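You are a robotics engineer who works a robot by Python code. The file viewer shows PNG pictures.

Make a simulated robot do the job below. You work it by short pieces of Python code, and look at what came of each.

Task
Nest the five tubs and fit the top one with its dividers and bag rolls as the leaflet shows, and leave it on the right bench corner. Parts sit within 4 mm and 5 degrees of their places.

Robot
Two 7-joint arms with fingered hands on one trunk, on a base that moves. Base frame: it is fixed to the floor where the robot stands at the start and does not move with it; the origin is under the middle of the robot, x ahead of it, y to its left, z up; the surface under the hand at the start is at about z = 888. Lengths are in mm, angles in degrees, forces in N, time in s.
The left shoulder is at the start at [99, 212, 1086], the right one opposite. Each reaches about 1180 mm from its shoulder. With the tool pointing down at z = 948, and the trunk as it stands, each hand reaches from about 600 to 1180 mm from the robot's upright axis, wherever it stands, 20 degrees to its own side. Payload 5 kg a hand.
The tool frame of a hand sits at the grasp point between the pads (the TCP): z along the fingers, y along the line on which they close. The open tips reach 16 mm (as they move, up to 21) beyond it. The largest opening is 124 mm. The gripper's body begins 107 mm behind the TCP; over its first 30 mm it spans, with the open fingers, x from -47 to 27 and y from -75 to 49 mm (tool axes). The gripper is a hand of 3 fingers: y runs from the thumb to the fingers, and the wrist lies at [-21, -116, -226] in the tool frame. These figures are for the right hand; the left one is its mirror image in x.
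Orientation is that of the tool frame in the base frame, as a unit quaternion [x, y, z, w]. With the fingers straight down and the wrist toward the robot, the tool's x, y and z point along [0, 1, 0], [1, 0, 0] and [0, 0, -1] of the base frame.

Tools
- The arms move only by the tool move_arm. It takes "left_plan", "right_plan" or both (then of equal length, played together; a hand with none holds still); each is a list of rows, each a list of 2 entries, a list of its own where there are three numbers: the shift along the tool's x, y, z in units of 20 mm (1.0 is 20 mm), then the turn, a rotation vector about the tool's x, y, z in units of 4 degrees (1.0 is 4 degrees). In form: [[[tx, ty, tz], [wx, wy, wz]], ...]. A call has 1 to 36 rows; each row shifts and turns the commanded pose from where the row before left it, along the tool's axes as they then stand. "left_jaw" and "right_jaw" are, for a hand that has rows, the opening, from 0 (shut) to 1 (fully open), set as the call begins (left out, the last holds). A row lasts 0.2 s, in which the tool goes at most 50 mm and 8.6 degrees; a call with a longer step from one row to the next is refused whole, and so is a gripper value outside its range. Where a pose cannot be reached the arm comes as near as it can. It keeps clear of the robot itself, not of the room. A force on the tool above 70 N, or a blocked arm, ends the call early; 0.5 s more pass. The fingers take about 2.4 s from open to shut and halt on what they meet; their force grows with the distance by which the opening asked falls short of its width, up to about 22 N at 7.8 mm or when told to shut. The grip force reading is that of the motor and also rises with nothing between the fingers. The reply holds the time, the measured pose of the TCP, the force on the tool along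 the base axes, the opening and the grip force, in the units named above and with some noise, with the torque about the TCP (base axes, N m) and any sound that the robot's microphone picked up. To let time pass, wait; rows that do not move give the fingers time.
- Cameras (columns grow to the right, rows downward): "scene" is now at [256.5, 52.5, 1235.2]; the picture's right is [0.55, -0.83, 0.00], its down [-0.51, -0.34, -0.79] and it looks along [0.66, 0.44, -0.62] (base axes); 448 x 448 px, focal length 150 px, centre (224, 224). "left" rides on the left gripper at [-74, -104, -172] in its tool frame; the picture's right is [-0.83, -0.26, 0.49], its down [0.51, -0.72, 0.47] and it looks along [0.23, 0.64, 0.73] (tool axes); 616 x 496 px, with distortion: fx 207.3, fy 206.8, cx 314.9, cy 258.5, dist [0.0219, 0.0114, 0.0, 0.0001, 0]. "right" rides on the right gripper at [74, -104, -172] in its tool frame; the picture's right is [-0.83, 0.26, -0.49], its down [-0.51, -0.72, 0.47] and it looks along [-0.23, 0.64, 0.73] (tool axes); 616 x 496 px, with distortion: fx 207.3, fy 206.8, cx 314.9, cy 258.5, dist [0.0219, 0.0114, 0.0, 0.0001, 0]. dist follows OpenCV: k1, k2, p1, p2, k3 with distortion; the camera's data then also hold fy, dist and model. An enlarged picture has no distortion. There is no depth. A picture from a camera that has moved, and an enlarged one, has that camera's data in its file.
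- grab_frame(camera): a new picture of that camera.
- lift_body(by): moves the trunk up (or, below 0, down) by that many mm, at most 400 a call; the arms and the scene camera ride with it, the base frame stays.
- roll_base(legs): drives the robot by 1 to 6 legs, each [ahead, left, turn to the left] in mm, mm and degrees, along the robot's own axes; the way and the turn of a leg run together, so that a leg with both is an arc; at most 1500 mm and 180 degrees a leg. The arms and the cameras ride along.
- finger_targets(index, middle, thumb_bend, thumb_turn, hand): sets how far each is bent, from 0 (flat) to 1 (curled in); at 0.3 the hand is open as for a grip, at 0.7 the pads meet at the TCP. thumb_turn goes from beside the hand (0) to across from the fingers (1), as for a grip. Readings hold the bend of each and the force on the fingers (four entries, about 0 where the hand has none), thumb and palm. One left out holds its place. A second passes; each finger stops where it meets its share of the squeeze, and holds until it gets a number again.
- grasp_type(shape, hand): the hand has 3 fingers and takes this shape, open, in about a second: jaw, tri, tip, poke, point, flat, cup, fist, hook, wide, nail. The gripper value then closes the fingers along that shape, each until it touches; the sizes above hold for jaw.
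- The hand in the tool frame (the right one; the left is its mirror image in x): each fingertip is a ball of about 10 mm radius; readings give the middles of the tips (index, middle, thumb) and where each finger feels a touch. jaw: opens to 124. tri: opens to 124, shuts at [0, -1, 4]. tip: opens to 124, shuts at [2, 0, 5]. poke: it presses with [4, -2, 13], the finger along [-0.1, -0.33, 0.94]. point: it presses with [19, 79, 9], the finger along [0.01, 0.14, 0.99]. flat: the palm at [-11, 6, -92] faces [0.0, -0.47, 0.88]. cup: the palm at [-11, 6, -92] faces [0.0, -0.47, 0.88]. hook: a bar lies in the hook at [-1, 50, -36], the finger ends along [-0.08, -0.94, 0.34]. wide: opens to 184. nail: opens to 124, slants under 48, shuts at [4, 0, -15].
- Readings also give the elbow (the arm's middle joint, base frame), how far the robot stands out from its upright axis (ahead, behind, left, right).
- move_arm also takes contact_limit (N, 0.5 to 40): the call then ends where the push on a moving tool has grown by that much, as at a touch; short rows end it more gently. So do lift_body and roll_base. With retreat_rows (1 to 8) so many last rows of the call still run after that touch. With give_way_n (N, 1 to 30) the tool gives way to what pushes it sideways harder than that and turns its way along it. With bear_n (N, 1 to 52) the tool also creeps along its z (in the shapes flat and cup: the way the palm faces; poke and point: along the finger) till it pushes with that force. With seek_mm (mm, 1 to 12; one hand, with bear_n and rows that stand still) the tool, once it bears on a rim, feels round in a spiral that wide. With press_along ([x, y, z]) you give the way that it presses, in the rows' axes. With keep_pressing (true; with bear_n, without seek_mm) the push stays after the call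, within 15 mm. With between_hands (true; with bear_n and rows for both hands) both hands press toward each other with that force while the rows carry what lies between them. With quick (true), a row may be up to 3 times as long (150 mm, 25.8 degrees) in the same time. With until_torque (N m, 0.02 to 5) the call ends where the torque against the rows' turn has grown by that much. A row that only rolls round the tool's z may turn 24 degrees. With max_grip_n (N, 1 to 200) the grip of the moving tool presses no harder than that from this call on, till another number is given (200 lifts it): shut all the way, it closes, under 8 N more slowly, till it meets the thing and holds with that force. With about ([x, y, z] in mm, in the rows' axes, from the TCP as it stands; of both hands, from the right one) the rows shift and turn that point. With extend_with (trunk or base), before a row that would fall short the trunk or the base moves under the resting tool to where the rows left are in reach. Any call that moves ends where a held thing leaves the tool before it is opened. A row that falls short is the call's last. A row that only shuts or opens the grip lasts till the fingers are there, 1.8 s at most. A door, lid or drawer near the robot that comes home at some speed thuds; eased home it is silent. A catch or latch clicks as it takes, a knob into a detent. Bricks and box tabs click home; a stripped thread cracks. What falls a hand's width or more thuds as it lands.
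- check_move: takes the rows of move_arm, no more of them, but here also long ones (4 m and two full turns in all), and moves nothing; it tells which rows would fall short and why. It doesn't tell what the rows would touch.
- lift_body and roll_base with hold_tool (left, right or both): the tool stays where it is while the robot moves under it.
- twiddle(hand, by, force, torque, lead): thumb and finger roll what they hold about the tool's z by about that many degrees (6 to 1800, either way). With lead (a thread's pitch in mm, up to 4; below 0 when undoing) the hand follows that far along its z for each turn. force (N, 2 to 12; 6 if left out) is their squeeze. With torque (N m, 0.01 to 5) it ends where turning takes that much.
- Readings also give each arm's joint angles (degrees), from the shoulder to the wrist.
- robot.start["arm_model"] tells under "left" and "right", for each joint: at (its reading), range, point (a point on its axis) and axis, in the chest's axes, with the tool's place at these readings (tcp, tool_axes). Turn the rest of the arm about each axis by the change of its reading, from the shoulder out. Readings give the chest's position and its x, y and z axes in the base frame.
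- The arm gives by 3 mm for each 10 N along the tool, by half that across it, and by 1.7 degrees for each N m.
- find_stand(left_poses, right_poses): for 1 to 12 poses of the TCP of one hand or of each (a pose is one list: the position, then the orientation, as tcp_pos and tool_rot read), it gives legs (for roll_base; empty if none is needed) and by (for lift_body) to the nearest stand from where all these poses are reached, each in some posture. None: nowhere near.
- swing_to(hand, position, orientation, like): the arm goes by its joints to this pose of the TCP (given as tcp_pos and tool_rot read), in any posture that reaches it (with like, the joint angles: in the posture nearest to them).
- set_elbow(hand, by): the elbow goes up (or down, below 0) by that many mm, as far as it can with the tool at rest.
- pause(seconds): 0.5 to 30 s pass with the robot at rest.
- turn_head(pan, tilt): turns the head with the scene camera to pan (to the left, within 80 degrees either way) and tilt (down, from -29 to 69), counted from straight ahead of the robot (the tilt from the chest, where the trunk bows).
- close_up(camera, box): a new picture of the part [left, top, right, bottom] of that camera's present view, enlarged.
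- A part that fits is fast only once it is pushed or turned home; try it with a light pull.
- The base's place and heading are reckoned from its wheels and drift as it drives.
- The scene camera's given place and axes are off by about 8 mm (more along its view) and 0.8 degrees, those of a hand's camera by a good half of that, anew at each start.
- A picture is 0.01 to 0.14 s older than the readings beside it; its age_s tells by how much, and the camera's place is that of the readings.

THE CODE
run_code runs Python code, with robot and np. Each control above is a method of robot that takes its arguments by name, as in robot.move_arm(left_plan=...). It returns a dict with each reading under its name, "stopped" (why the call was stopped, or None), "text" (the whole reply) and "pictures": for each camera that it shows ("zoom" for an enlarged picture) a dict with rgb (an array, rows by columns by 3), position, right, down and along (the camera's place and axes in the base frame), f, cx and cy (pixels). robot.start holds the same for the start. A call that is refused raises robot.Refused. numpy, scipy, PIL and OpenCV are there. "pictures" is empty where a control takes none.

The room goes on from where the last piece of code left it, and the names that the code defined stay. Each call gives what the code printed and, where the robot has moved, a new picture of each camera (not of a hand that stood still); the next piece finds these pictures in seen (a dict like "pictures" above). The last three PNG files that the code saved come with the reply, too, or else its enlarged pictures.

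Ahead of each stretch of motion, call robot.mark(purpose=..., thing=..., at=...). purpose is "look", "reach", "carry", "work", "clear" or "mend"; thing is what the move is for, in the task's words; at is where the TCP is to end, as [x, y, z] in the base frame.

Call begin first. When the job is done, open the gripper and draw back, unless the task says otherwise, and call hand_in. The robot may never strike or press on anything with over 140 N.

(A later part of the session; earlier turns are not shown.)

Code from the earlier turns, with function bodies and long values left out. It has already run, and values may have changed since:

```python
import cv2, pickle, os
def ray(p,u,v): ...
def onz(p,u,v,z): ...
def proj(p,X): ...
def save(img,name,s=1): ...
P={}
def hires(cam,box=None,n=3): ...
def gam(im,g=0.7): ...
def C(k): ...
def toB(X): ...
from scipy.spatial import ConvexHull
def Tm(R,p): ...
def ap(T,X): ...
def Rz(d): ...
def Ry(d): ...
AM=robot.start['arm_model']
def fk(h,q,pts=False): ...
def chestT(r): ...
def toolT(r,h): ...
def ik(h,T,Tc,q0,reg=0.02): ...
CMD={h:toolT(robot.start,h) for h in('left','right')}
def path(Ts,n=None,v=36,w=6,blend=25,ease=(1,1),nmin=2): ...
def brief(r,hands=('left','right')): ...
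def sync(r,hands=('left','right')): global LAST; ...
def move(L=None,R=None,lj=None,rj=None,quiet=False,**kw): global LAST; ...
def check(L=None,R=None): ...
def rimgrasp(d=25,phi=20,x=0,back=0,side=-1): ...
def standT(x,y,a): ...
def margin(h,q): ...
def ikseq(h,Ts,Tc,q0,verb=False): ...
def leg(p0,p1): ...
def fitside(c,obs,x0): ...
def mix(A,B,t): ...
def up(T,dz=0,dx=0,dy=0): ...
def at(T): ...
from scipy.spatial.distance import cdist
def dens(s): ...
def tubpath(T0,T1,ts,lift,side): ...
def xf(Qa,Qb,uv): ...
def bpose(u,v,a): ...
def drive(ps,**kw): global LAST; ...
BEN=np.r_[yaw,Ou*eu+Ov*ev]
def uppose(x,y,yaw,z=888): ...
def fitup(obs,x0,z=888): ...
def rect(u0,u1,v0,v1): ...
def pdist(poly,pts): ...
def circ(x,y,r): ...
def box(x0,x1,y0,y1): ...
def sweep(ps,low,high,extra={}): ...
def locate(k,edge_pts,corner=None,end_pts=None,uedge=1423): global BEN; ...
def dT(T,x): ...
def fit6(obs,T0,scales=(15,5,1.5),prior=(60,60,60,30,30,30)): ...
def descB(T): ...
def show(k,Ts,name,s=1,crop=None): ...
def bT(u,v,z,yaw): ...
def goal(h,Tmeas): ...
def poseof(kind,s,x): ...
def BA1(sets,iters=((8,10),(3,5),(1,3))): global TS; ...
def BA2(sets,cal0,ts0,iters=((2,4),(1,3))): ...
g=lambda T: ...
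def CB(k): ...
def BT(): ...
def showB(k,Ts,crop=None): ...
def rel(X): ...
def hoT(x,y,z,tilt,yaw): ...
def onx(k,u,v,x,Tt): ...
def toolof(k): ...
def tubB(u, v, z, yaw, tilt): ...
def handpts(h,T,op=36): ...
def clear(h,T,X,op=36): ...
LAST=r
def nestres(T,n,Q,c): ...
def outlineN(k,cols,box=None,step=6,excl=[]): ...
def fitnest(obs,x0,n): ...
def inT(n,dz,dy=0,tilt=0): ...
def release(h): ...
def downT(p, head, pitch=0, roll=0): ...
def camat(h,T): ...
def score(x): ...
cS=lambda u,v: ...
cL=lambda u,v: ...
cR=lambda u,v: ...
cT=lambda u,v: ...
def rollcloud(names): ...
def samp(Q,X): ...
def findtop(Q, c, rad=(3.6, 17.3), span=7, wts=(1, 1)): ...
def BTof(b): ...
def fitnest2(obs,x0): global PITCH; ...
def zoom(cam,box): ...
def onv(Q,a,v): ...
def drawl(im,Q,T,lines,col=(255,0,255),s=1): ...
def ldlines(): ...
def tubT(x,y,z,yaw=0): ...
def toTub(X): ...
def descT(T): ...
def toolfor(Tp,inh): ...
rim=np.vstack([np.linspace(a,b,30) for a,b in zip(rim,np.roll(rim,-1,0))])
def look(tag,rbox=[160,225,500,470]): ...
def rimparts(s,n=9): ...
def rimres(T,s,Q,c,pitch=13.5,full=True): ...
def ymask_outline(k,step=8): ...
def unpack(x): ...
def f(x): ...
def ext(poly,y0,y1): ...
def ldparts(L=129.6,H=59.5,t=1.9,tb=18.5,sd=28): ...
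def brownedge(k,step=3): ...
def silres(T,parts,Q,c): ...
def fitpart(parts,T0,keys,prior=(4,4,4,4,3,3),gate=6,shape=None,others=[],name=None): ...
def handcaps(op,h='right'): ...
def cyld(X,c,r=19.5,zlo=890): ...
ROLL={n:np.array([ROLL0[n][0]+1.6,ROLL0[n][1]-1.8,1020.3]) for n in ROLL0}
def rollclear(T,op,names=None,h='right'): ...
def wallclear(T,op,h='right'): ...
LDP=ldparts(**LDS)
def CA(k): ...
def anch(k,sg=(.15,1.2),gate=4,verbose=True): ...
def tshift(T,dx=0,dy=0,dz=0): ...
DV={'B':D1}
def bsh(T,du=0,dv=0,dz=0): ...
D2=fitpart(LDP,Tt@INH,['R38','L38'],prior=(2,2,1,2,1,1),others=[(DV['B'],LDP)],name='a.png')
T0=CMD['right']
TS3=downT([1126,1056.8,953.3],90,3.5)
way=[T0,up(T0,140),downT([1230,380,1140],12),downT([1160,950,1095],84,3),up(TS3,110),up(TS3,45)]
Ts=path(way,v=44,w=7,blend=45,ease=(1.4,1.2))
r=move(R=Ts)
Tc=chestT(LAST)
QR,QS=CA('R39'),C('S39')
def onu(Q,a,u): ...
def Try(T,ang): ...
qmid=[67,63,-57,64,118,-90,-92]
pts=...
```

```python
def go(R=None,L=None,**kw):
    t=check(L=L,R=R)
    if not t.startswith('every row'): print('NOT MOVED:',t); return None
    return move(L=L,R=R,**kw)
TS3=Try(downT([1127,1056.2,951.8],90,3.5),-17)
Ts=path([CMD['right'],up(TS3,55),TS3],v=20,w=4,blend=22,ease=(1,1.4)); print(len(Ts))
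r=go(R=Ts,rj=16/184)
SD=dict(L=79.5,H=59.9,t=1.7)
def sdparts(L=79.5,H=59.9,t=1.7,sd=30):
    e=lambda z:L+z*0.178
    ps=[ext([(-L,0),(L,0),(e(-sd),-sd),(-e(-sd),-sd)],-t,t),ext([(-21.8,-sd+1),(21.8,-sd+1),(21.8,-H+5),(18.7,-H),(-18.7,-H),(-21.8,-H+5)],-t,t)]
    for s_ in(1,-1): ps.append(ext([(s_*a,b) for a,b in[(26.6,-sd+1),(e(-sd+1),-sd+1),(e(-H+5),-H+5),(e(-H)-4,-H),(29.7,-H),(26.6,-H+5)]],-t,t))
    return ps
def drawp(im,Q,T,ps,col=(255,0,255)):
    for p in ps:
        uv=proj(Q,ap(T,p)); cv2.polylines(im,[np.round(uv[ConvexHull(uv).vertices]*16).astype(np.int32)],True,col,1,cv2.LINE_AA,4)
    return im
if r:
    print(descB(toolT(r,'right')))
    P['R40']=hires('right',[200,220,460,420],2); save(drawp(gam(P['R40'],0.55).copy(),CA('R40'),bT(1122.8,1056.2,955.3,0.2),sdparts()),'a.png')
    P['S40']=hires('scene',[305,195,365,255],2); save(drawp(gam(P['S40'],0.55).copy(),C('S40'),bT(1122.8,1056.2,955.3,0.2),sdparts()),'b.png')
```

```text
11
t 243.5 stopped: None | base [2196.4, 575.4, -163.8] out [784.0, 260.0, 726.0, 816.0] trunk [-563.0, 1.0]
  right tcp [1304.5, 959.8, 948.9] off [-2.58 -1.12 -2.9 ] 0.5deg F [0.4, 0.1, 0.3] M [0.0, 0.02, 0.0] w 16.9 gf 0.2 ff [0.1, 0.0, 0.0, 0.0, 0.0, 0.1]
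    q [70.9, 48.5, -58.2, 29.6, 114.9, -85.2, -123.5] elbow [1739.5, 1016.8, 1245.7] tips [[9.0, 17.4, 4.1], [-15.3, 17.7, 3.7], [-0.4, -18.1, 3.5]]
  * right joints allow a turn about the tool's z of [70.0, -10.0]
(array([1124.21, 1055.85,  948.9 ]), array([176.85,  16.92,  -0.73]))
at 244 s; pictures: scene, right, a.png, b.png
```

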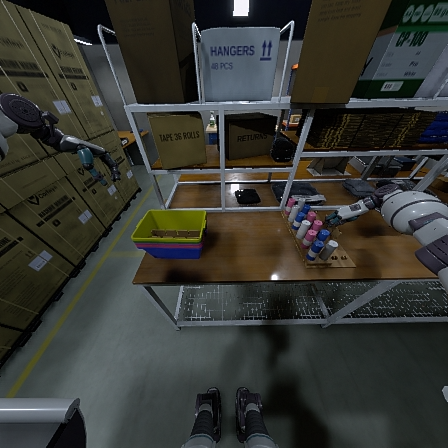

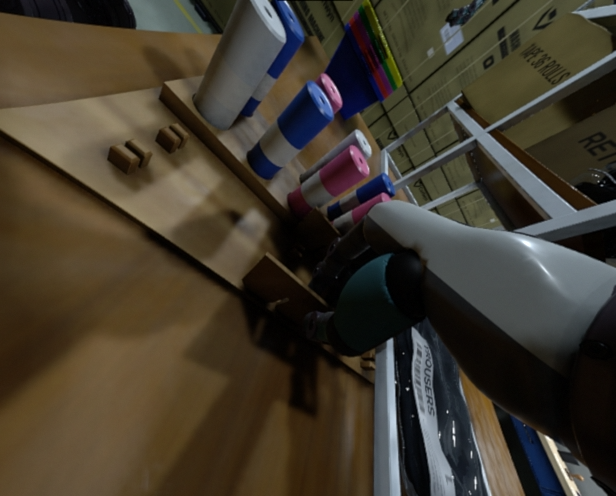

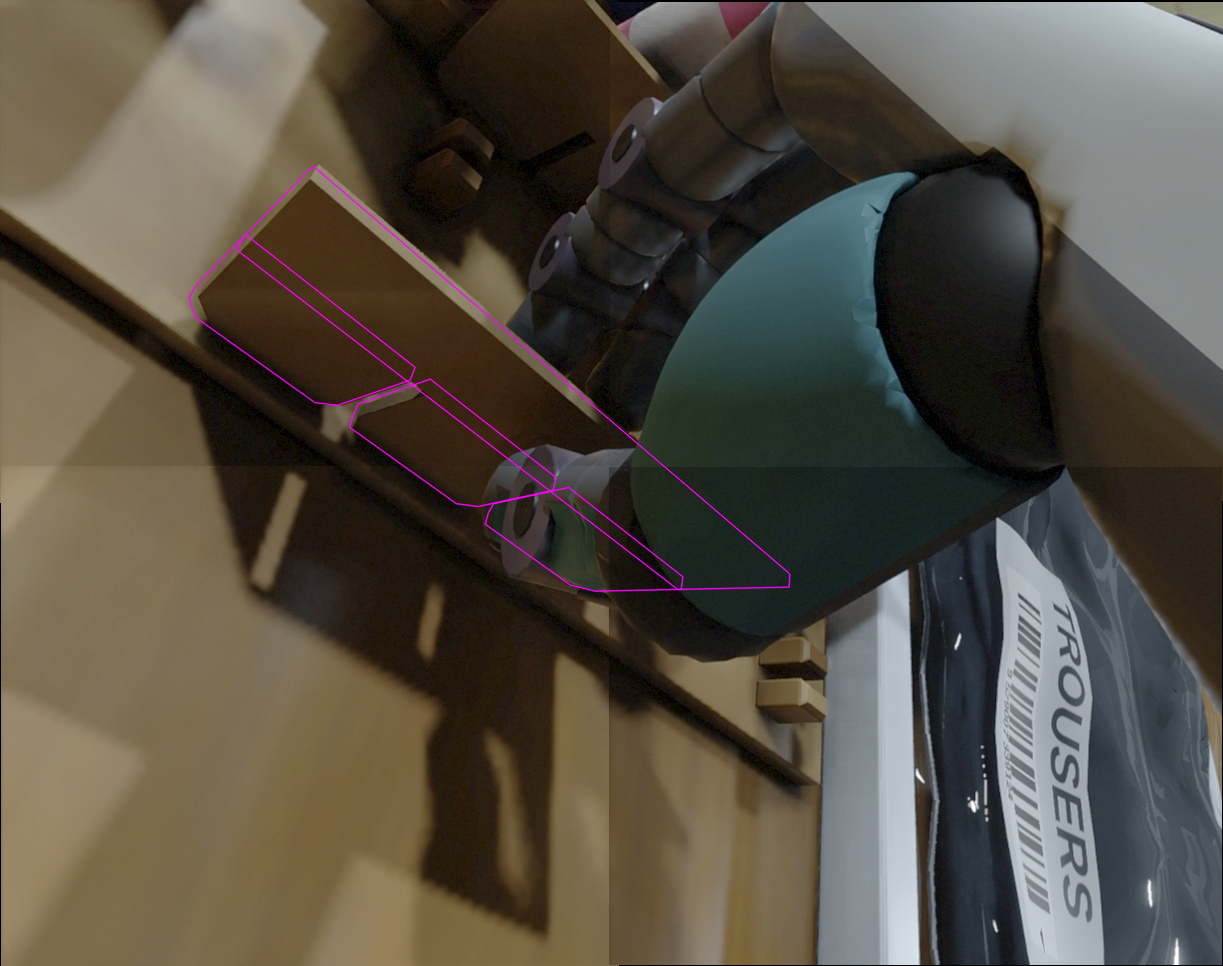

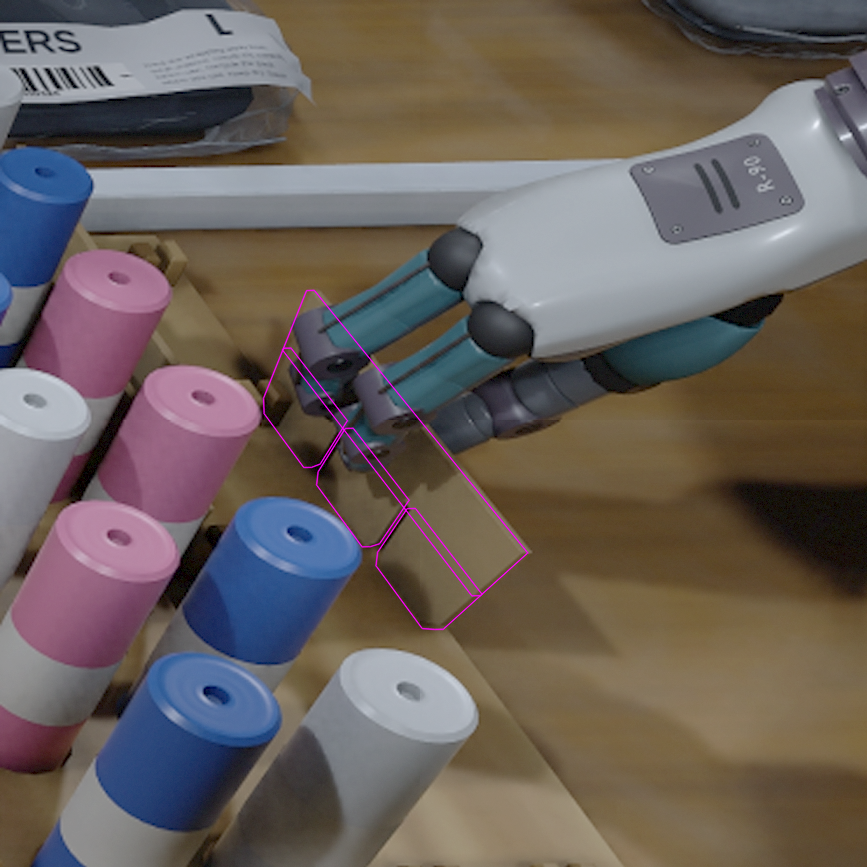

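```python
G=goal('right',TS3)
r=move(R=[G],quiet=True)
r=move(R=[G],rj=0)
Tt=toolT(r,'right'); print(descB(Tt))
DS=bT(1122.8,1056.2,955.3,0.2); INH=np.linalg.inv(Tt)@DS; print(INH[:3,3])
P['R41']=hires('right',[200,220,460,420],2); save(drawp(gam(P['R41'],0.55).copy(),CA('R41'),DS,sdparts()),'a.png')
Dpl=tubT(0,0,59.9,-90); Tpl=toolfor(Dpl,INH); print(descT(Tpl),descB(Tpl),wallclear(Tpl,10))
T0=CMD['right']; Tpre=up(Tpl,72)
way=[T0,bsh(T0,12,0,60),bsh(T0,45,-10,150),bsh(mix(T0,Tpl,0.3),15,0,185),up(Tpl,165),Tpre]
Ts=path(way,v=42,w=7,blend=35,ease=(1.6,1.3)); print(len(Ts),check(R=Ts))
sv=np.vstack([np.linspace(a,b,8) for p in sdparts() for a,b in zip(p[:-2],p[2:])])
print([round(float(min(cyld(toB(ap(T@INH,sv)),ROLL[n]).min() for n in ROLL))) for T in Ts[:14]],[round(cdist(ap(T@INH,sv),rim).min()) for T in Ts[-12:]],[min(wallclear(T,0).values()) for T in Ts[-10:]])
```

```text
t 245.5 stopped: None | base [2196.4, 575.4, -163.8] out [784.0, 260.0, 726.0, 818.0] trunk [-563.0, 1.0]
  right tcp [1307.9, 961.9, 950.6] off [-1.76 -0.16 -4.09] 0.6deg F [0.4, 0.0, 0.9] M [-0.02, 0.03, -0.02] w 3.1 gf 11.8 ff [4.4, 3.1, 0.0, 0.0, 7.4, 0.1]
    q [70.5, 49.2, -57.9, 30.6, 115.3, -85.3, -123.0] elbow [1744.7, 1021.0, 1245.8] tips [[7.2, 9.2, 4.2], [-14.8, 7.7, 4.5], [0.2, -12.3, 3.4]]
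  * left_mean force [-0.07, -0.21, -0.18]
  * right_mean force [-0.04, -0.15, 0.0]
  * right_touch [[9.1, 2.8, 4.4], [-15.3, 0.6, 3.8], [-1.7, -3.2, 3.0]]
  * right joints allow a turn about the tool's z of [70.0, -10.0]
(array([1128.06, 1056.91,  950.6 ]), array([176.35,  16.87,  -0.92]))
[-6.39  0.98 -2.92]
(array([ 0.7, -5.3, 55.2]), array([176.3,  16.9, -91.1])) (array([1234.68,  183.29, 1001.69]), array([176.35,  16.87,  -3.62])) {'i': 35.9, 'm': 57.0, 't': 50.3, 'e': 39.2, 'p': 33.6, 'w': 48.5, 'c': 44.4}
31 every row is in reach
right fingertips at the last pose, as now bent (base frame): [[1665.0, 146.0, 1062.0], [1643.0, 143.0, 1068.0], [1653.0, 165.0, 1064.0]]
[118, 118, 117, 115, 111, 98, 69, 50, 55, 63, 71, 87, 113, 146] [134, 95, 58, 33, 37, 41, 45, 39, 27, 22, 19, 18] [75.1, 68.7, 73.3, 90.2, 106.5, 95.9, 78.1, 67.9, 62.2, 60.3]
at 245 s; pictures: scene, right, a.png
```

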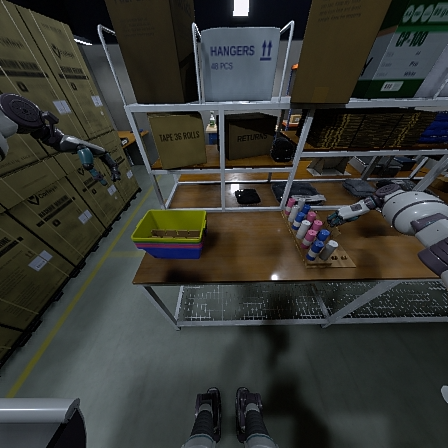

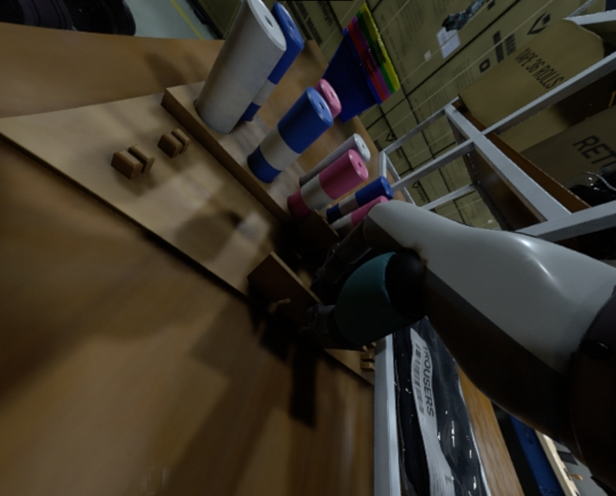

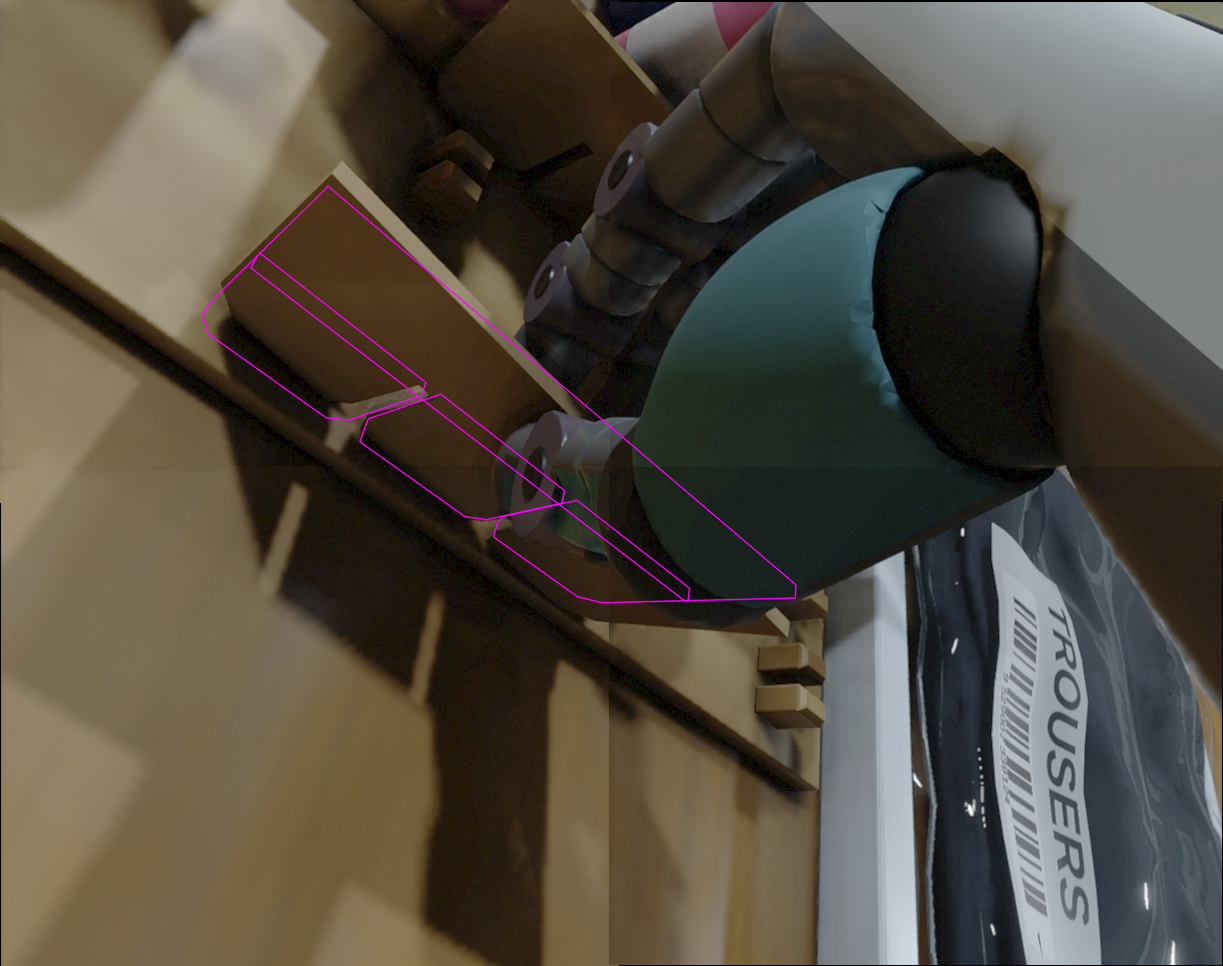

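```python
Q=CA('R41'); a=toB(onz(Q,342,161,955.3)); b=toB(onz(Q,789,637,955.3)); print(a,b)
yw=np.degrees(np.arctan2(a[1]+3.4-b[1],a[0]-b[0])); c=(a+b)/2; print(yw,c)
DS=bT(c[0],c[1],955.3,yw); INH=np.linalg.inv(Tt)@DS
Tpl=toolfor(Dpl,INH); Tpre=up(Tpl,75)
way=[T0,bsh(T0,12,0,60),bsh(T0,45,-10,150),bsh(mix(T0,Tpl,0.3),15,0,185),up(Tpl,165),Tpre]
Ts=path(way,v=42,w=7,blend=35,ease=(1.6,1.3))
robot.mark(purpose='carry',thing='short divider',at=at(Tpl))
r=go(R=Ts)
look('42',[180,200,480,440]); anch('L42'); anch('S42'); Tt=toolT(r,'right'); print(descT(Tt))
OTH=lambda:[(DV[n],LDP if n in 'AB' else SDP) for n in DV]
SDP=sdparts()
for k,nm in(('L42','a.png'),('S42','b.png'),('R42','c.png')):
    im=gam(P[k],0.6).copy(); drawp(im,CA(k),Tt@INH,SDP)
    for n in 'AB': drawl(im,CA(k),DV[n],ldlines(),(0,255,255))
    save(im,nm)
```

```text
[1202.13 1047.96  955.3 ] [1045.04 1068.2   955.3 ]
-6.117326249784618 [1123.59 1058.08  955.3 ]
t 252.2 stopped: None | base [2196.4, 575.4, -163.8] out [784.0, 260.0, 726.0, 368.0] trunk [-563.0, 1.0]
  right tcp [1655.2, 151.7, 1071.8] off [-1.69 -0.9  -4.89] 0.4deg F [-0.1, 0.7, 0.4] M [-0.04, -0.05, 0.02] w 2.3 gf 12.0 ff [5.6, 4.2, 0.0, 0.0, 10.0, 0.0]
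    q [79.5, 13.7, -79.2, 91.6, 72.1, -53.5, -23.6] elbow [1677.7, 725.6, 1243.1] tips [[8.5, 9.4, 3.9], [-16.4, 7.3, 3.6], [-0.3, -10.6, 2.5]]
  * right_touch [[9.0, 1.3, 4.7], [-15.2, 0.6, 3.6], [-1.5, -3.2, 2.8]]
  * right joints allow a turn about the tool's z of [140.0, -160.0]
L42 371 tub seen shifted by [-0.6 -1.2  0.6] res 0.16
S42 377 tub seen shifted by [ 0.3 -0.1  0.2] res 0.25
(array([ -1.2,  -2.7, 125.3]), array([176.7,  17.1, -84.7]))
at 252 s; pictures: scene, right, a.png, b.png, c.png
```

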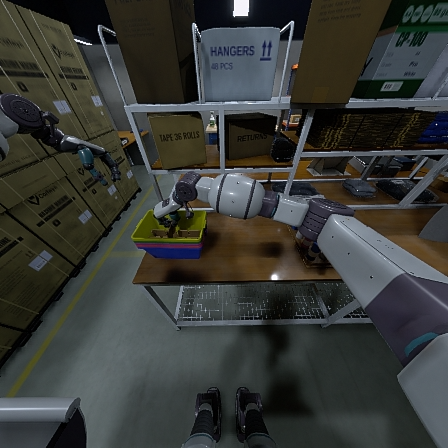

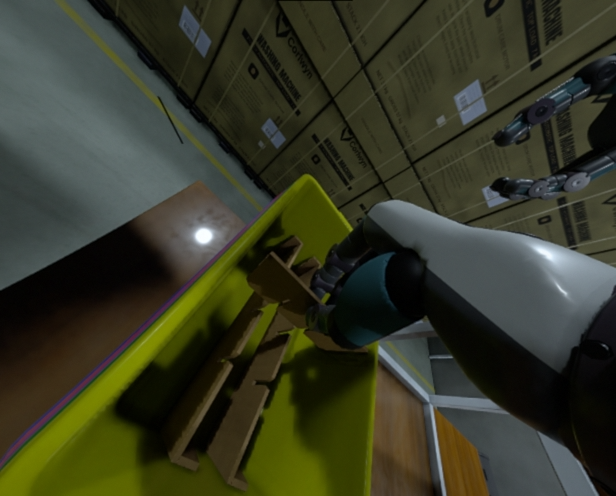

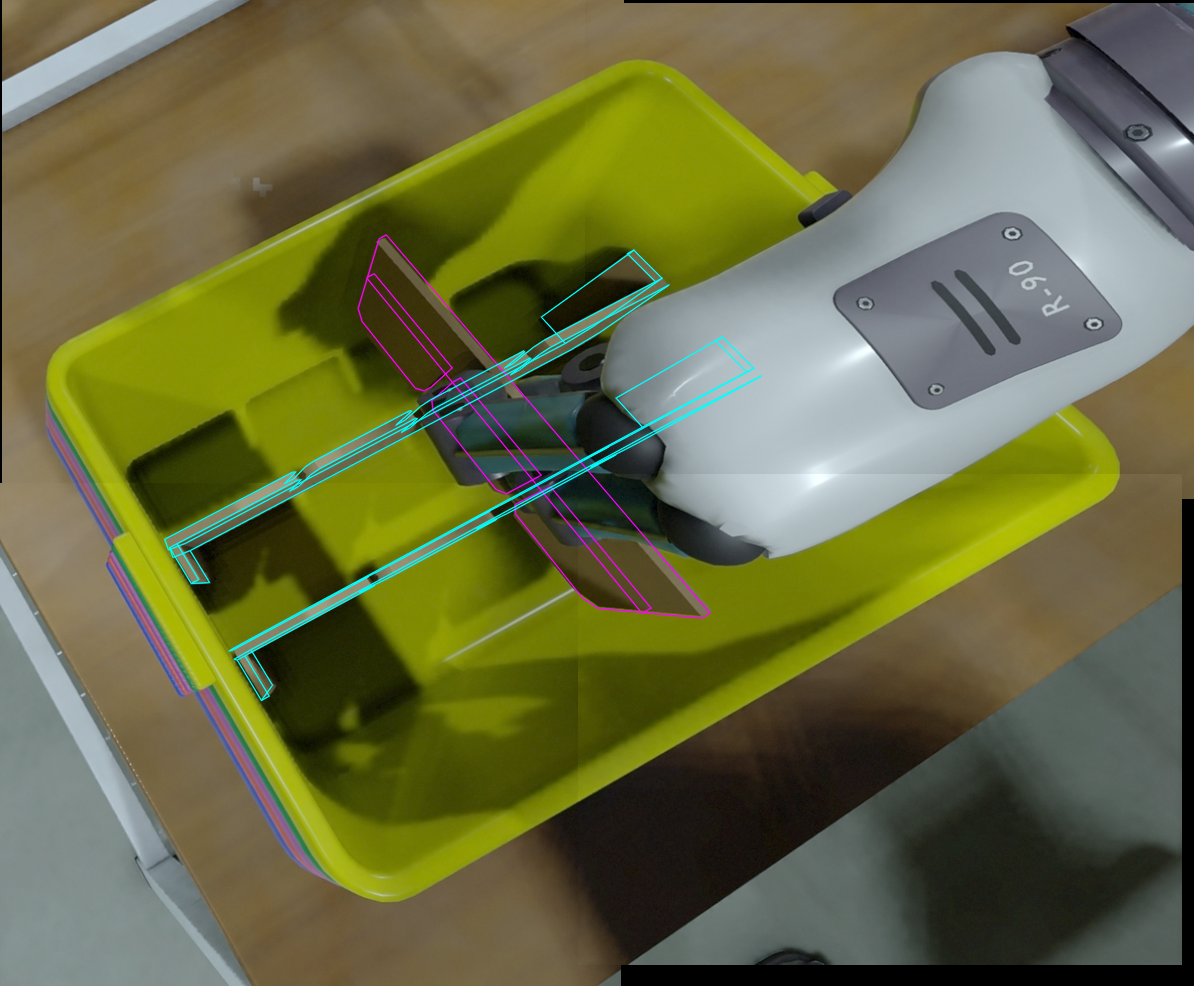

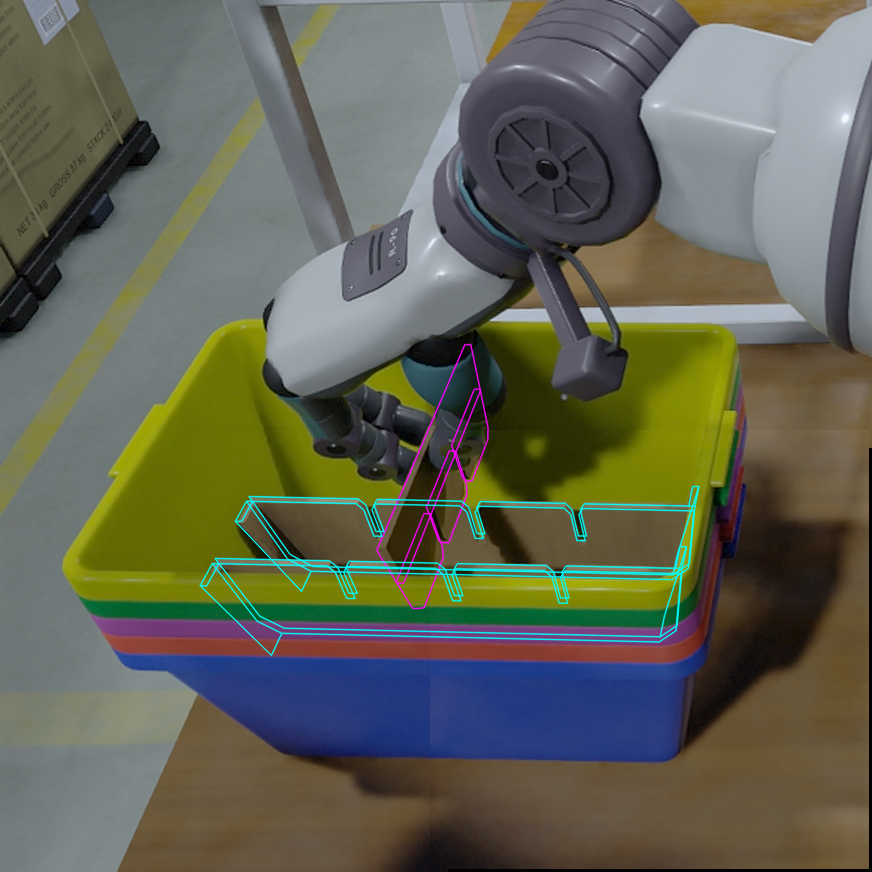

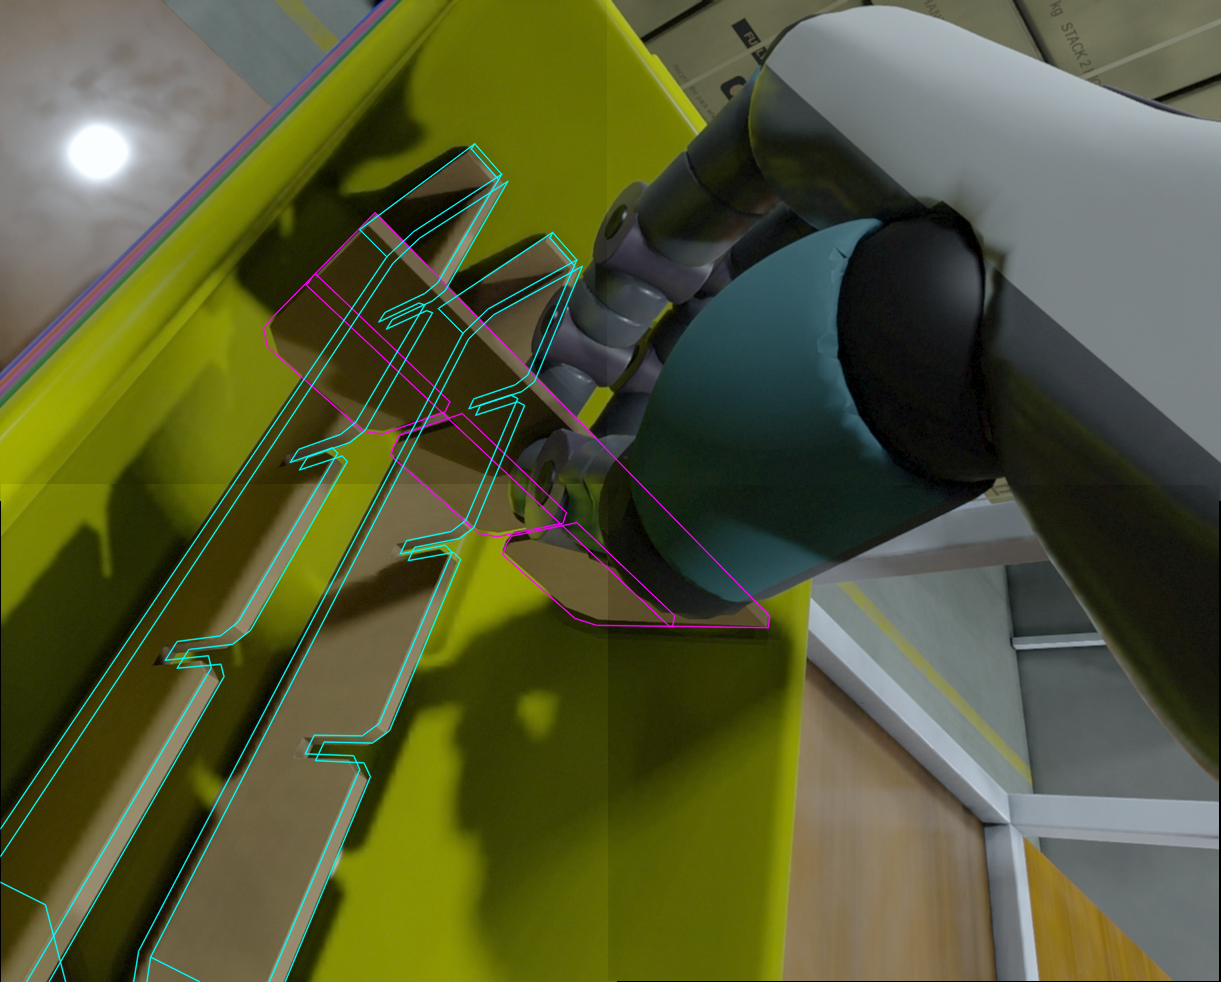

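```python
def sdparts(L=79.5,H=59.9,t=1.7,sd=30,c=8):
    e=lambda z:L+z*0.178
    ps=[ext([(-L,0),(L,0),(e(-sd),-sd),(-e(-sd),-sd)],-t,t),ext([(-21.8,-sd+1),(21.8,-sd+1),(21.8,-H+5),(18.7,-H),(-18.7,-H),(-21.8,-H+5)],-t,t)]
    for s_ in(1,-1): ps.append(ext([(s_*a,b) for a,b in[(26.6,-sd+1),(e(-sd+1),-sd+1),(e(-H+c),-H+c),(e(-H+c)-c,-H),(29.7,-H),(26.6,-H+5)]],-t,t))
    return ps
D3=fitpart(sdparts(),Tt@INH,['R42','L42','S42'],gate=3,shape=(sdparts,[79.5,59.9,1.7,30,8]),others=OTH(),name='a.png')
for n in 'AB': fitpart(LDP,DV[n],['R42'],prior=(2,2,1,.3,.3,.5),others=[(DV[m],LDP) for m in 'AB' if m!=n]+[(D3,SDP)])
```

```text
fit (array([ -0.5,   3.7, 132.2]), array([ -1. ,  -0.4, -89.8])) shape [81.2 64.   0.2 30.   8. ] [('R42', 129, 0.2), ('L42', 143, 0.19), ('S42', 57, 0.51)]
fit (array([  0.9, -24.2,  58.8]), array([   0.1,   -0. , -179.9])) shape None [('R42', 313, 0.24)]
fit (array([ 0.9, 23.4, 59.5]), array([   0.4,    0. , -180. ])) shape None [('R42', 278, 0.27)]
at 252 s; pictures: none, as the robot has not moved
```

```python
sp=lambda L,c:sdparts(L,59.9,1.7,30,c)
D3=fitpart(sdparts(),Tt@INH,['R42','L42'],gate=3,shape=(sp,[79.5,8]),others=OTH(),name='f1.png')
D3b=fitpart(sdparts(),Tt@INH,['R42','L42','S42'],gate=3,others=OTH(),name='f2.png')
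print(descT(Tt@INH))
```

```text
fit (array([ -0.8,   2.8, 130.1]), array([ -0.9,  -0.3, -89.7])) shape [79.  8.] [('R42', 129, 0.16), ('L42', 143, 0.21)]
fit (array([ -0.8,   3. , 130. ]), array([ -1.2,  -0.4, -89.7])) shape None [('R42', 129, 0.23), ('L42', 143, 0.24), ('S42', 57, 0.66)]
(array([ -0.5,   1.8, 130. ]), array([  0.3,   0.3, -90. ]))
at 252 s; pictures: f1.png
```

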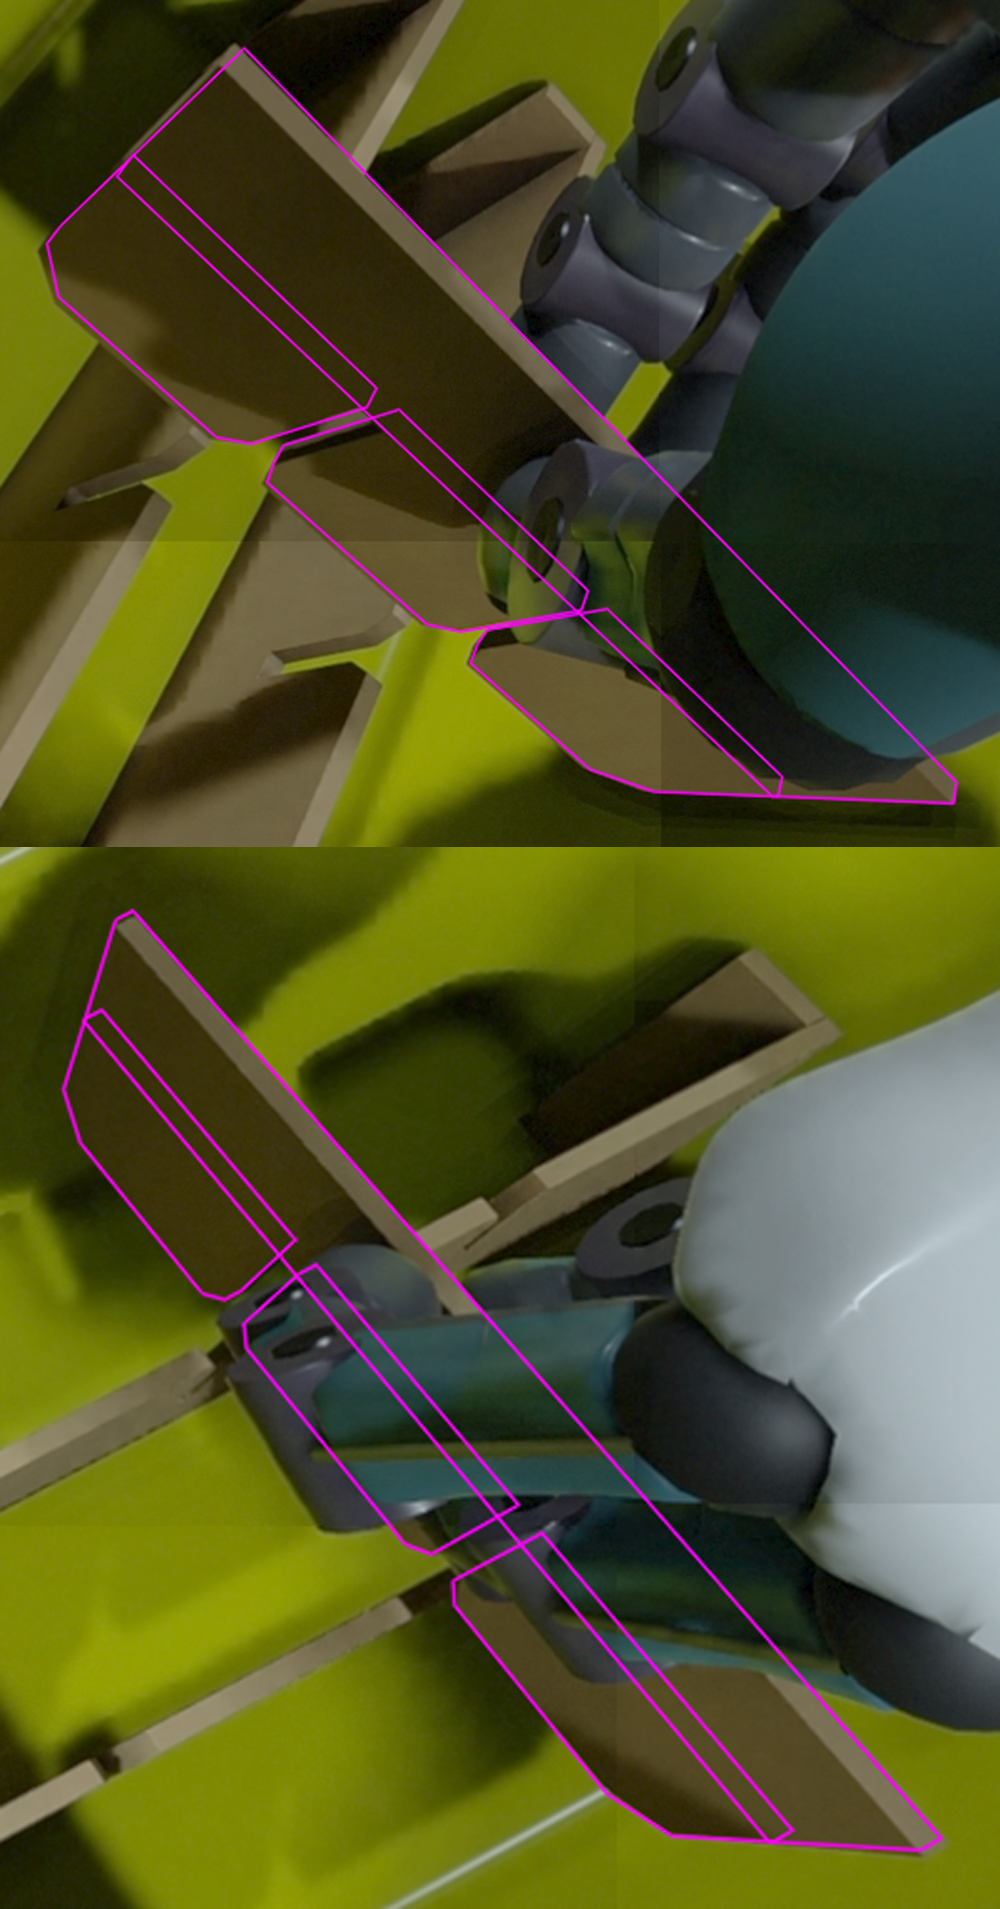

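```python
SDP=sdparts(79.5,59.9,1.7,30,8)
def divclear(T,op,names='AB',h='right'):
    p,rad,lab=handcaps(op,h); X=ap(T,p); d=[]
    for n in names:
        Y=ap(np.linalg.inv(DV[n]),X); L=129.4 if n in 'AB' else 79.5
        e=np.stack([np.abs(Y[:,0])-L,np.abs(Y[:,1])-1.7,Y[:,2]],1); d.append(np.linalg.norm(np.maximum(e,0),axis=1))
    d=np.min(d,0)-rad
    return {l:round(float(d[lab==l].min()),1) for l in 'imte'}
D3=tshift(D3,-0.2,-0.2,0); INH=np.linalg.inv(Tt)@D3; Tpl=toolfor(Dpl,INH)
for dz in(0,3,6,9,12): print(dz,divclear(up(Tpl,dz),0),divclear(up(Tpl,dz),10))
dz=next(d for d in range(0,25) if min(min(divclear(up(Tpl,d),o).values()) for o in(0,10))>0.3); print(dz)
G=goal('right',Tpl); T0=CMD['right']
Ts=path([T0,up(G,63),up(G,dz)],v=8,w=2,blend=4,ease=(0.7,1)); print(len(Ts))
r=go(R=Ts,contact_limit=2.5)
look('43',[180,200,480,440]); anch('L43'); Tt=toolT(r,'right'); print(descT(Tt@INH))
im=gam(P['L43'],0.6).copy(); drawp(im,CA('L43'),Tt@INH,SDP); save(im[200:720,150:800],'a.png',1.6)
save(gam(P['R43'],0.5),'b.png')
```

```text
0 {'i': -6.1, 'm': 2.0, 't': 5.7, 'e': 33.7} {'i': -6.6, 'm': 2.6, 't': 6.2, 'e': 33.7}
3 {'i': -4.9, 'm': 2.0, 't': 6.7, 'e': 36.7} {'i': -5.4, 'm': 2.5, 't': 7.2, 'e': 36.7}
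6 {'i': -3.7, 'm': 2.2, 't': 7.7, 'e': 39.7} {'i': -4.1, 'm': 2.7, 't': 8.1, 'e': 39.7}
9 {'i': -2.4, 'm': 3.0, 't': 8.7, 'e': 42.7} {'i': -2.8, 'm': 3.5, 't': 9.1, 'e': 42.7}
12 {'i': -1.1, 'm': 4.4, 't': 9.6, 'e': 45.7} {'i': -1.4, 'm': 4.9, 't': 10.1, 'e': 45.7}
17
10
t 254.9 stopped: None | base [2196.4, 575.4, -163.8] out [784.0, 260.0, 726.0, 366.0] trunk [-563.0, 1.0]
  right tcp [1658.5, 153.5, 1016.9] off [-0.65 -0.61 -6.59] 0.3deg F [0.0, 0.1, -0.7] M [-0.01, -0.01, 0.02] w 2.5 gf 12.2 ff [6.5, 3.9, 0.0, 0.0, 9.7, 0.0]
    q [76.1, 13.6, -80.9, 90.3, 69.3, -51.4, -24.6] elbow [1685.8, 728.4, 1216.2] tips [[8.5, 9.4, 3.9], [-16.4, 7.3, 3.6], [0.4, -12.6, 3.2]]
  * right_touch [[9.0, 0.9, 2.8], [-14.9, -1.1, 3.8], [-1.0, -3.0, 3.6]]
  * right joints allow a turn about the tool's z of [150.0, -160.0]
L43 374 tub seen shifted by [-0.7 -1.4  0.5] res 0.14
(array([-0.1, -1.1, 75.1]), array([ -0.2,  -0.5, -89.7]))
at 255 s; pictures: scene, right, a.png, b.png
```

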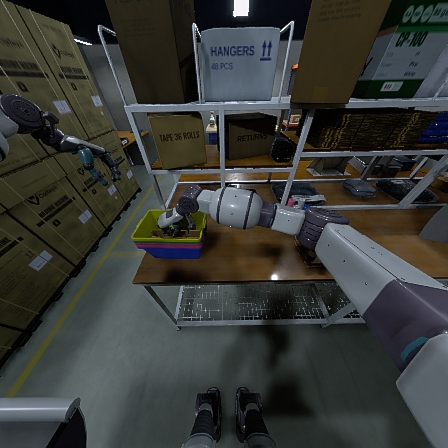

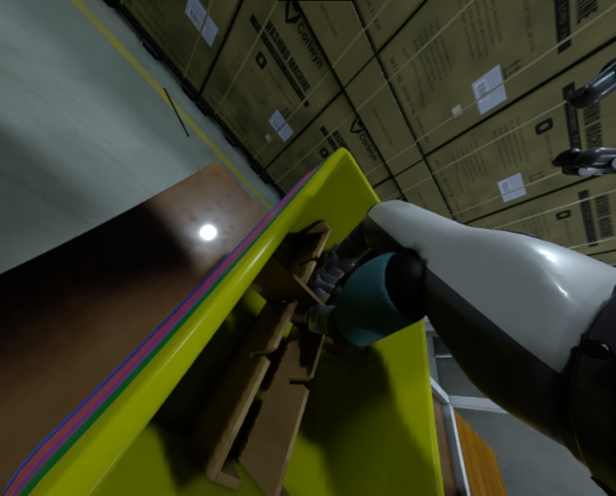

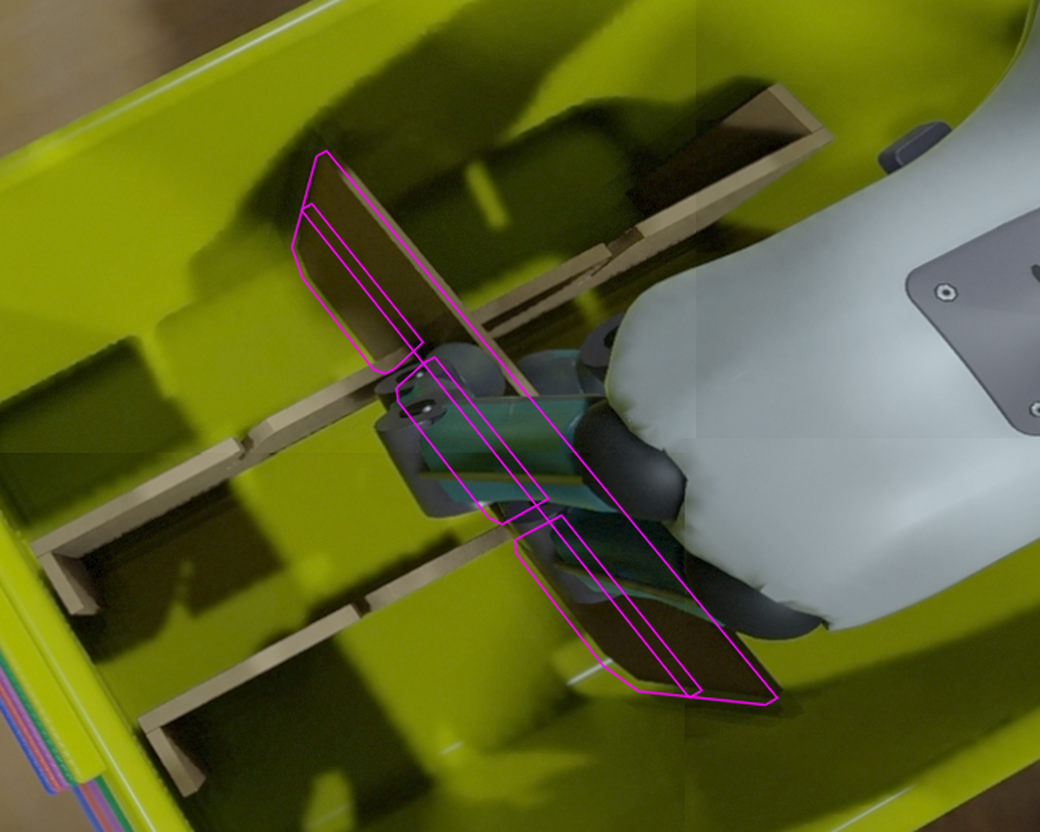

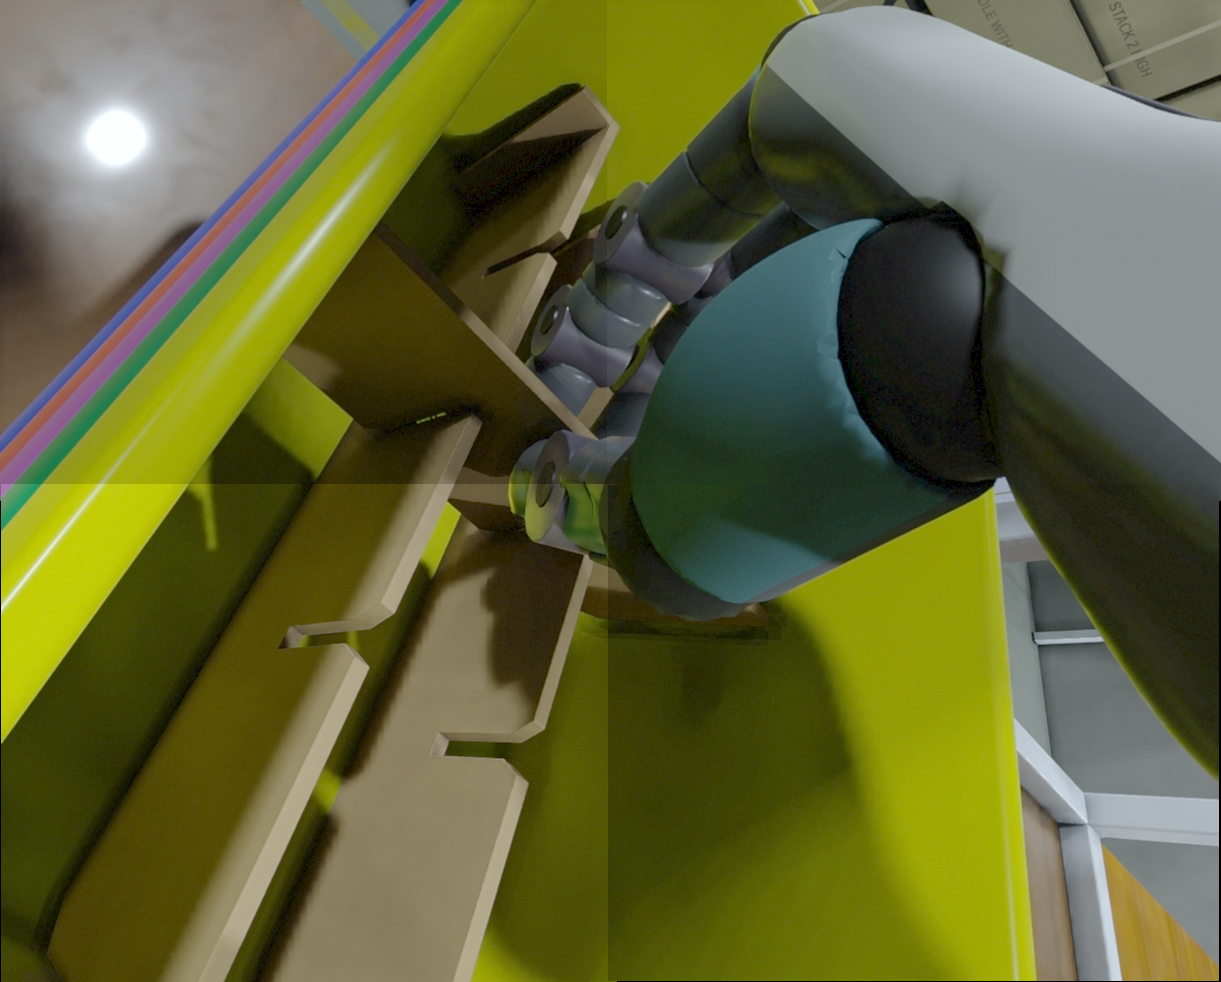

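```python
sync(LAST,('right',)); T0=CMD['right']
robot.mark(purpose='clear',thing='short divider',at=at(up(T0,120)))
r=move(R=[T0],rj=10/184)
look('44',[180,200,480,440]); anch('L44')
im=gam(P['L44'],0.6).copy(); drawp(im,CA('L44'),Dpl,SDP); save(im[200:720,150:800],'a.png',1.6)
save(drawp(gam(P['R44'],0.5).copy(),CA('R44'),Dpl,SDP),'b.png')
```

```text
t 256.3 stopped: None | base [2196.4, 575.4, -163.8] out [784.0, 260.0, 726.0, 366.0] trunk [-563.0, 1.0]
  right tcp [1657.8, 154.6, 1017.6] off [-0.7  1.1  0.7] 0.0deg F [-0.7, -0.3, -0.2] M [-0.05, -0.01, 0.0] w 11.1 gf 0.1 ff [0.0, 0.1, 0.1, 0.1, 0.0, 0.0]
    q [76.1, 13.6, -81.0, 90.2, 69.2, -51.3, -24.7] elbow [1688.3, 730.2, 1213.3] tips [[7.6, 13.8, 4.6], [-16.2, 13.8, 5.0], [-0.5, -14.7, 3.1]]
  * left_mean force [0.08, 0.07, 0.17]
  * right_mean force [0.0, -0.38, -0.12]
  * right joints allow a turn about the tool's z of [150.0, -160.0]
L44 373 tub seen shifted by [-0.8 -1.4  0.5] res 0.16
at 256 s; pictures: scene, right, a.png, b.png
```

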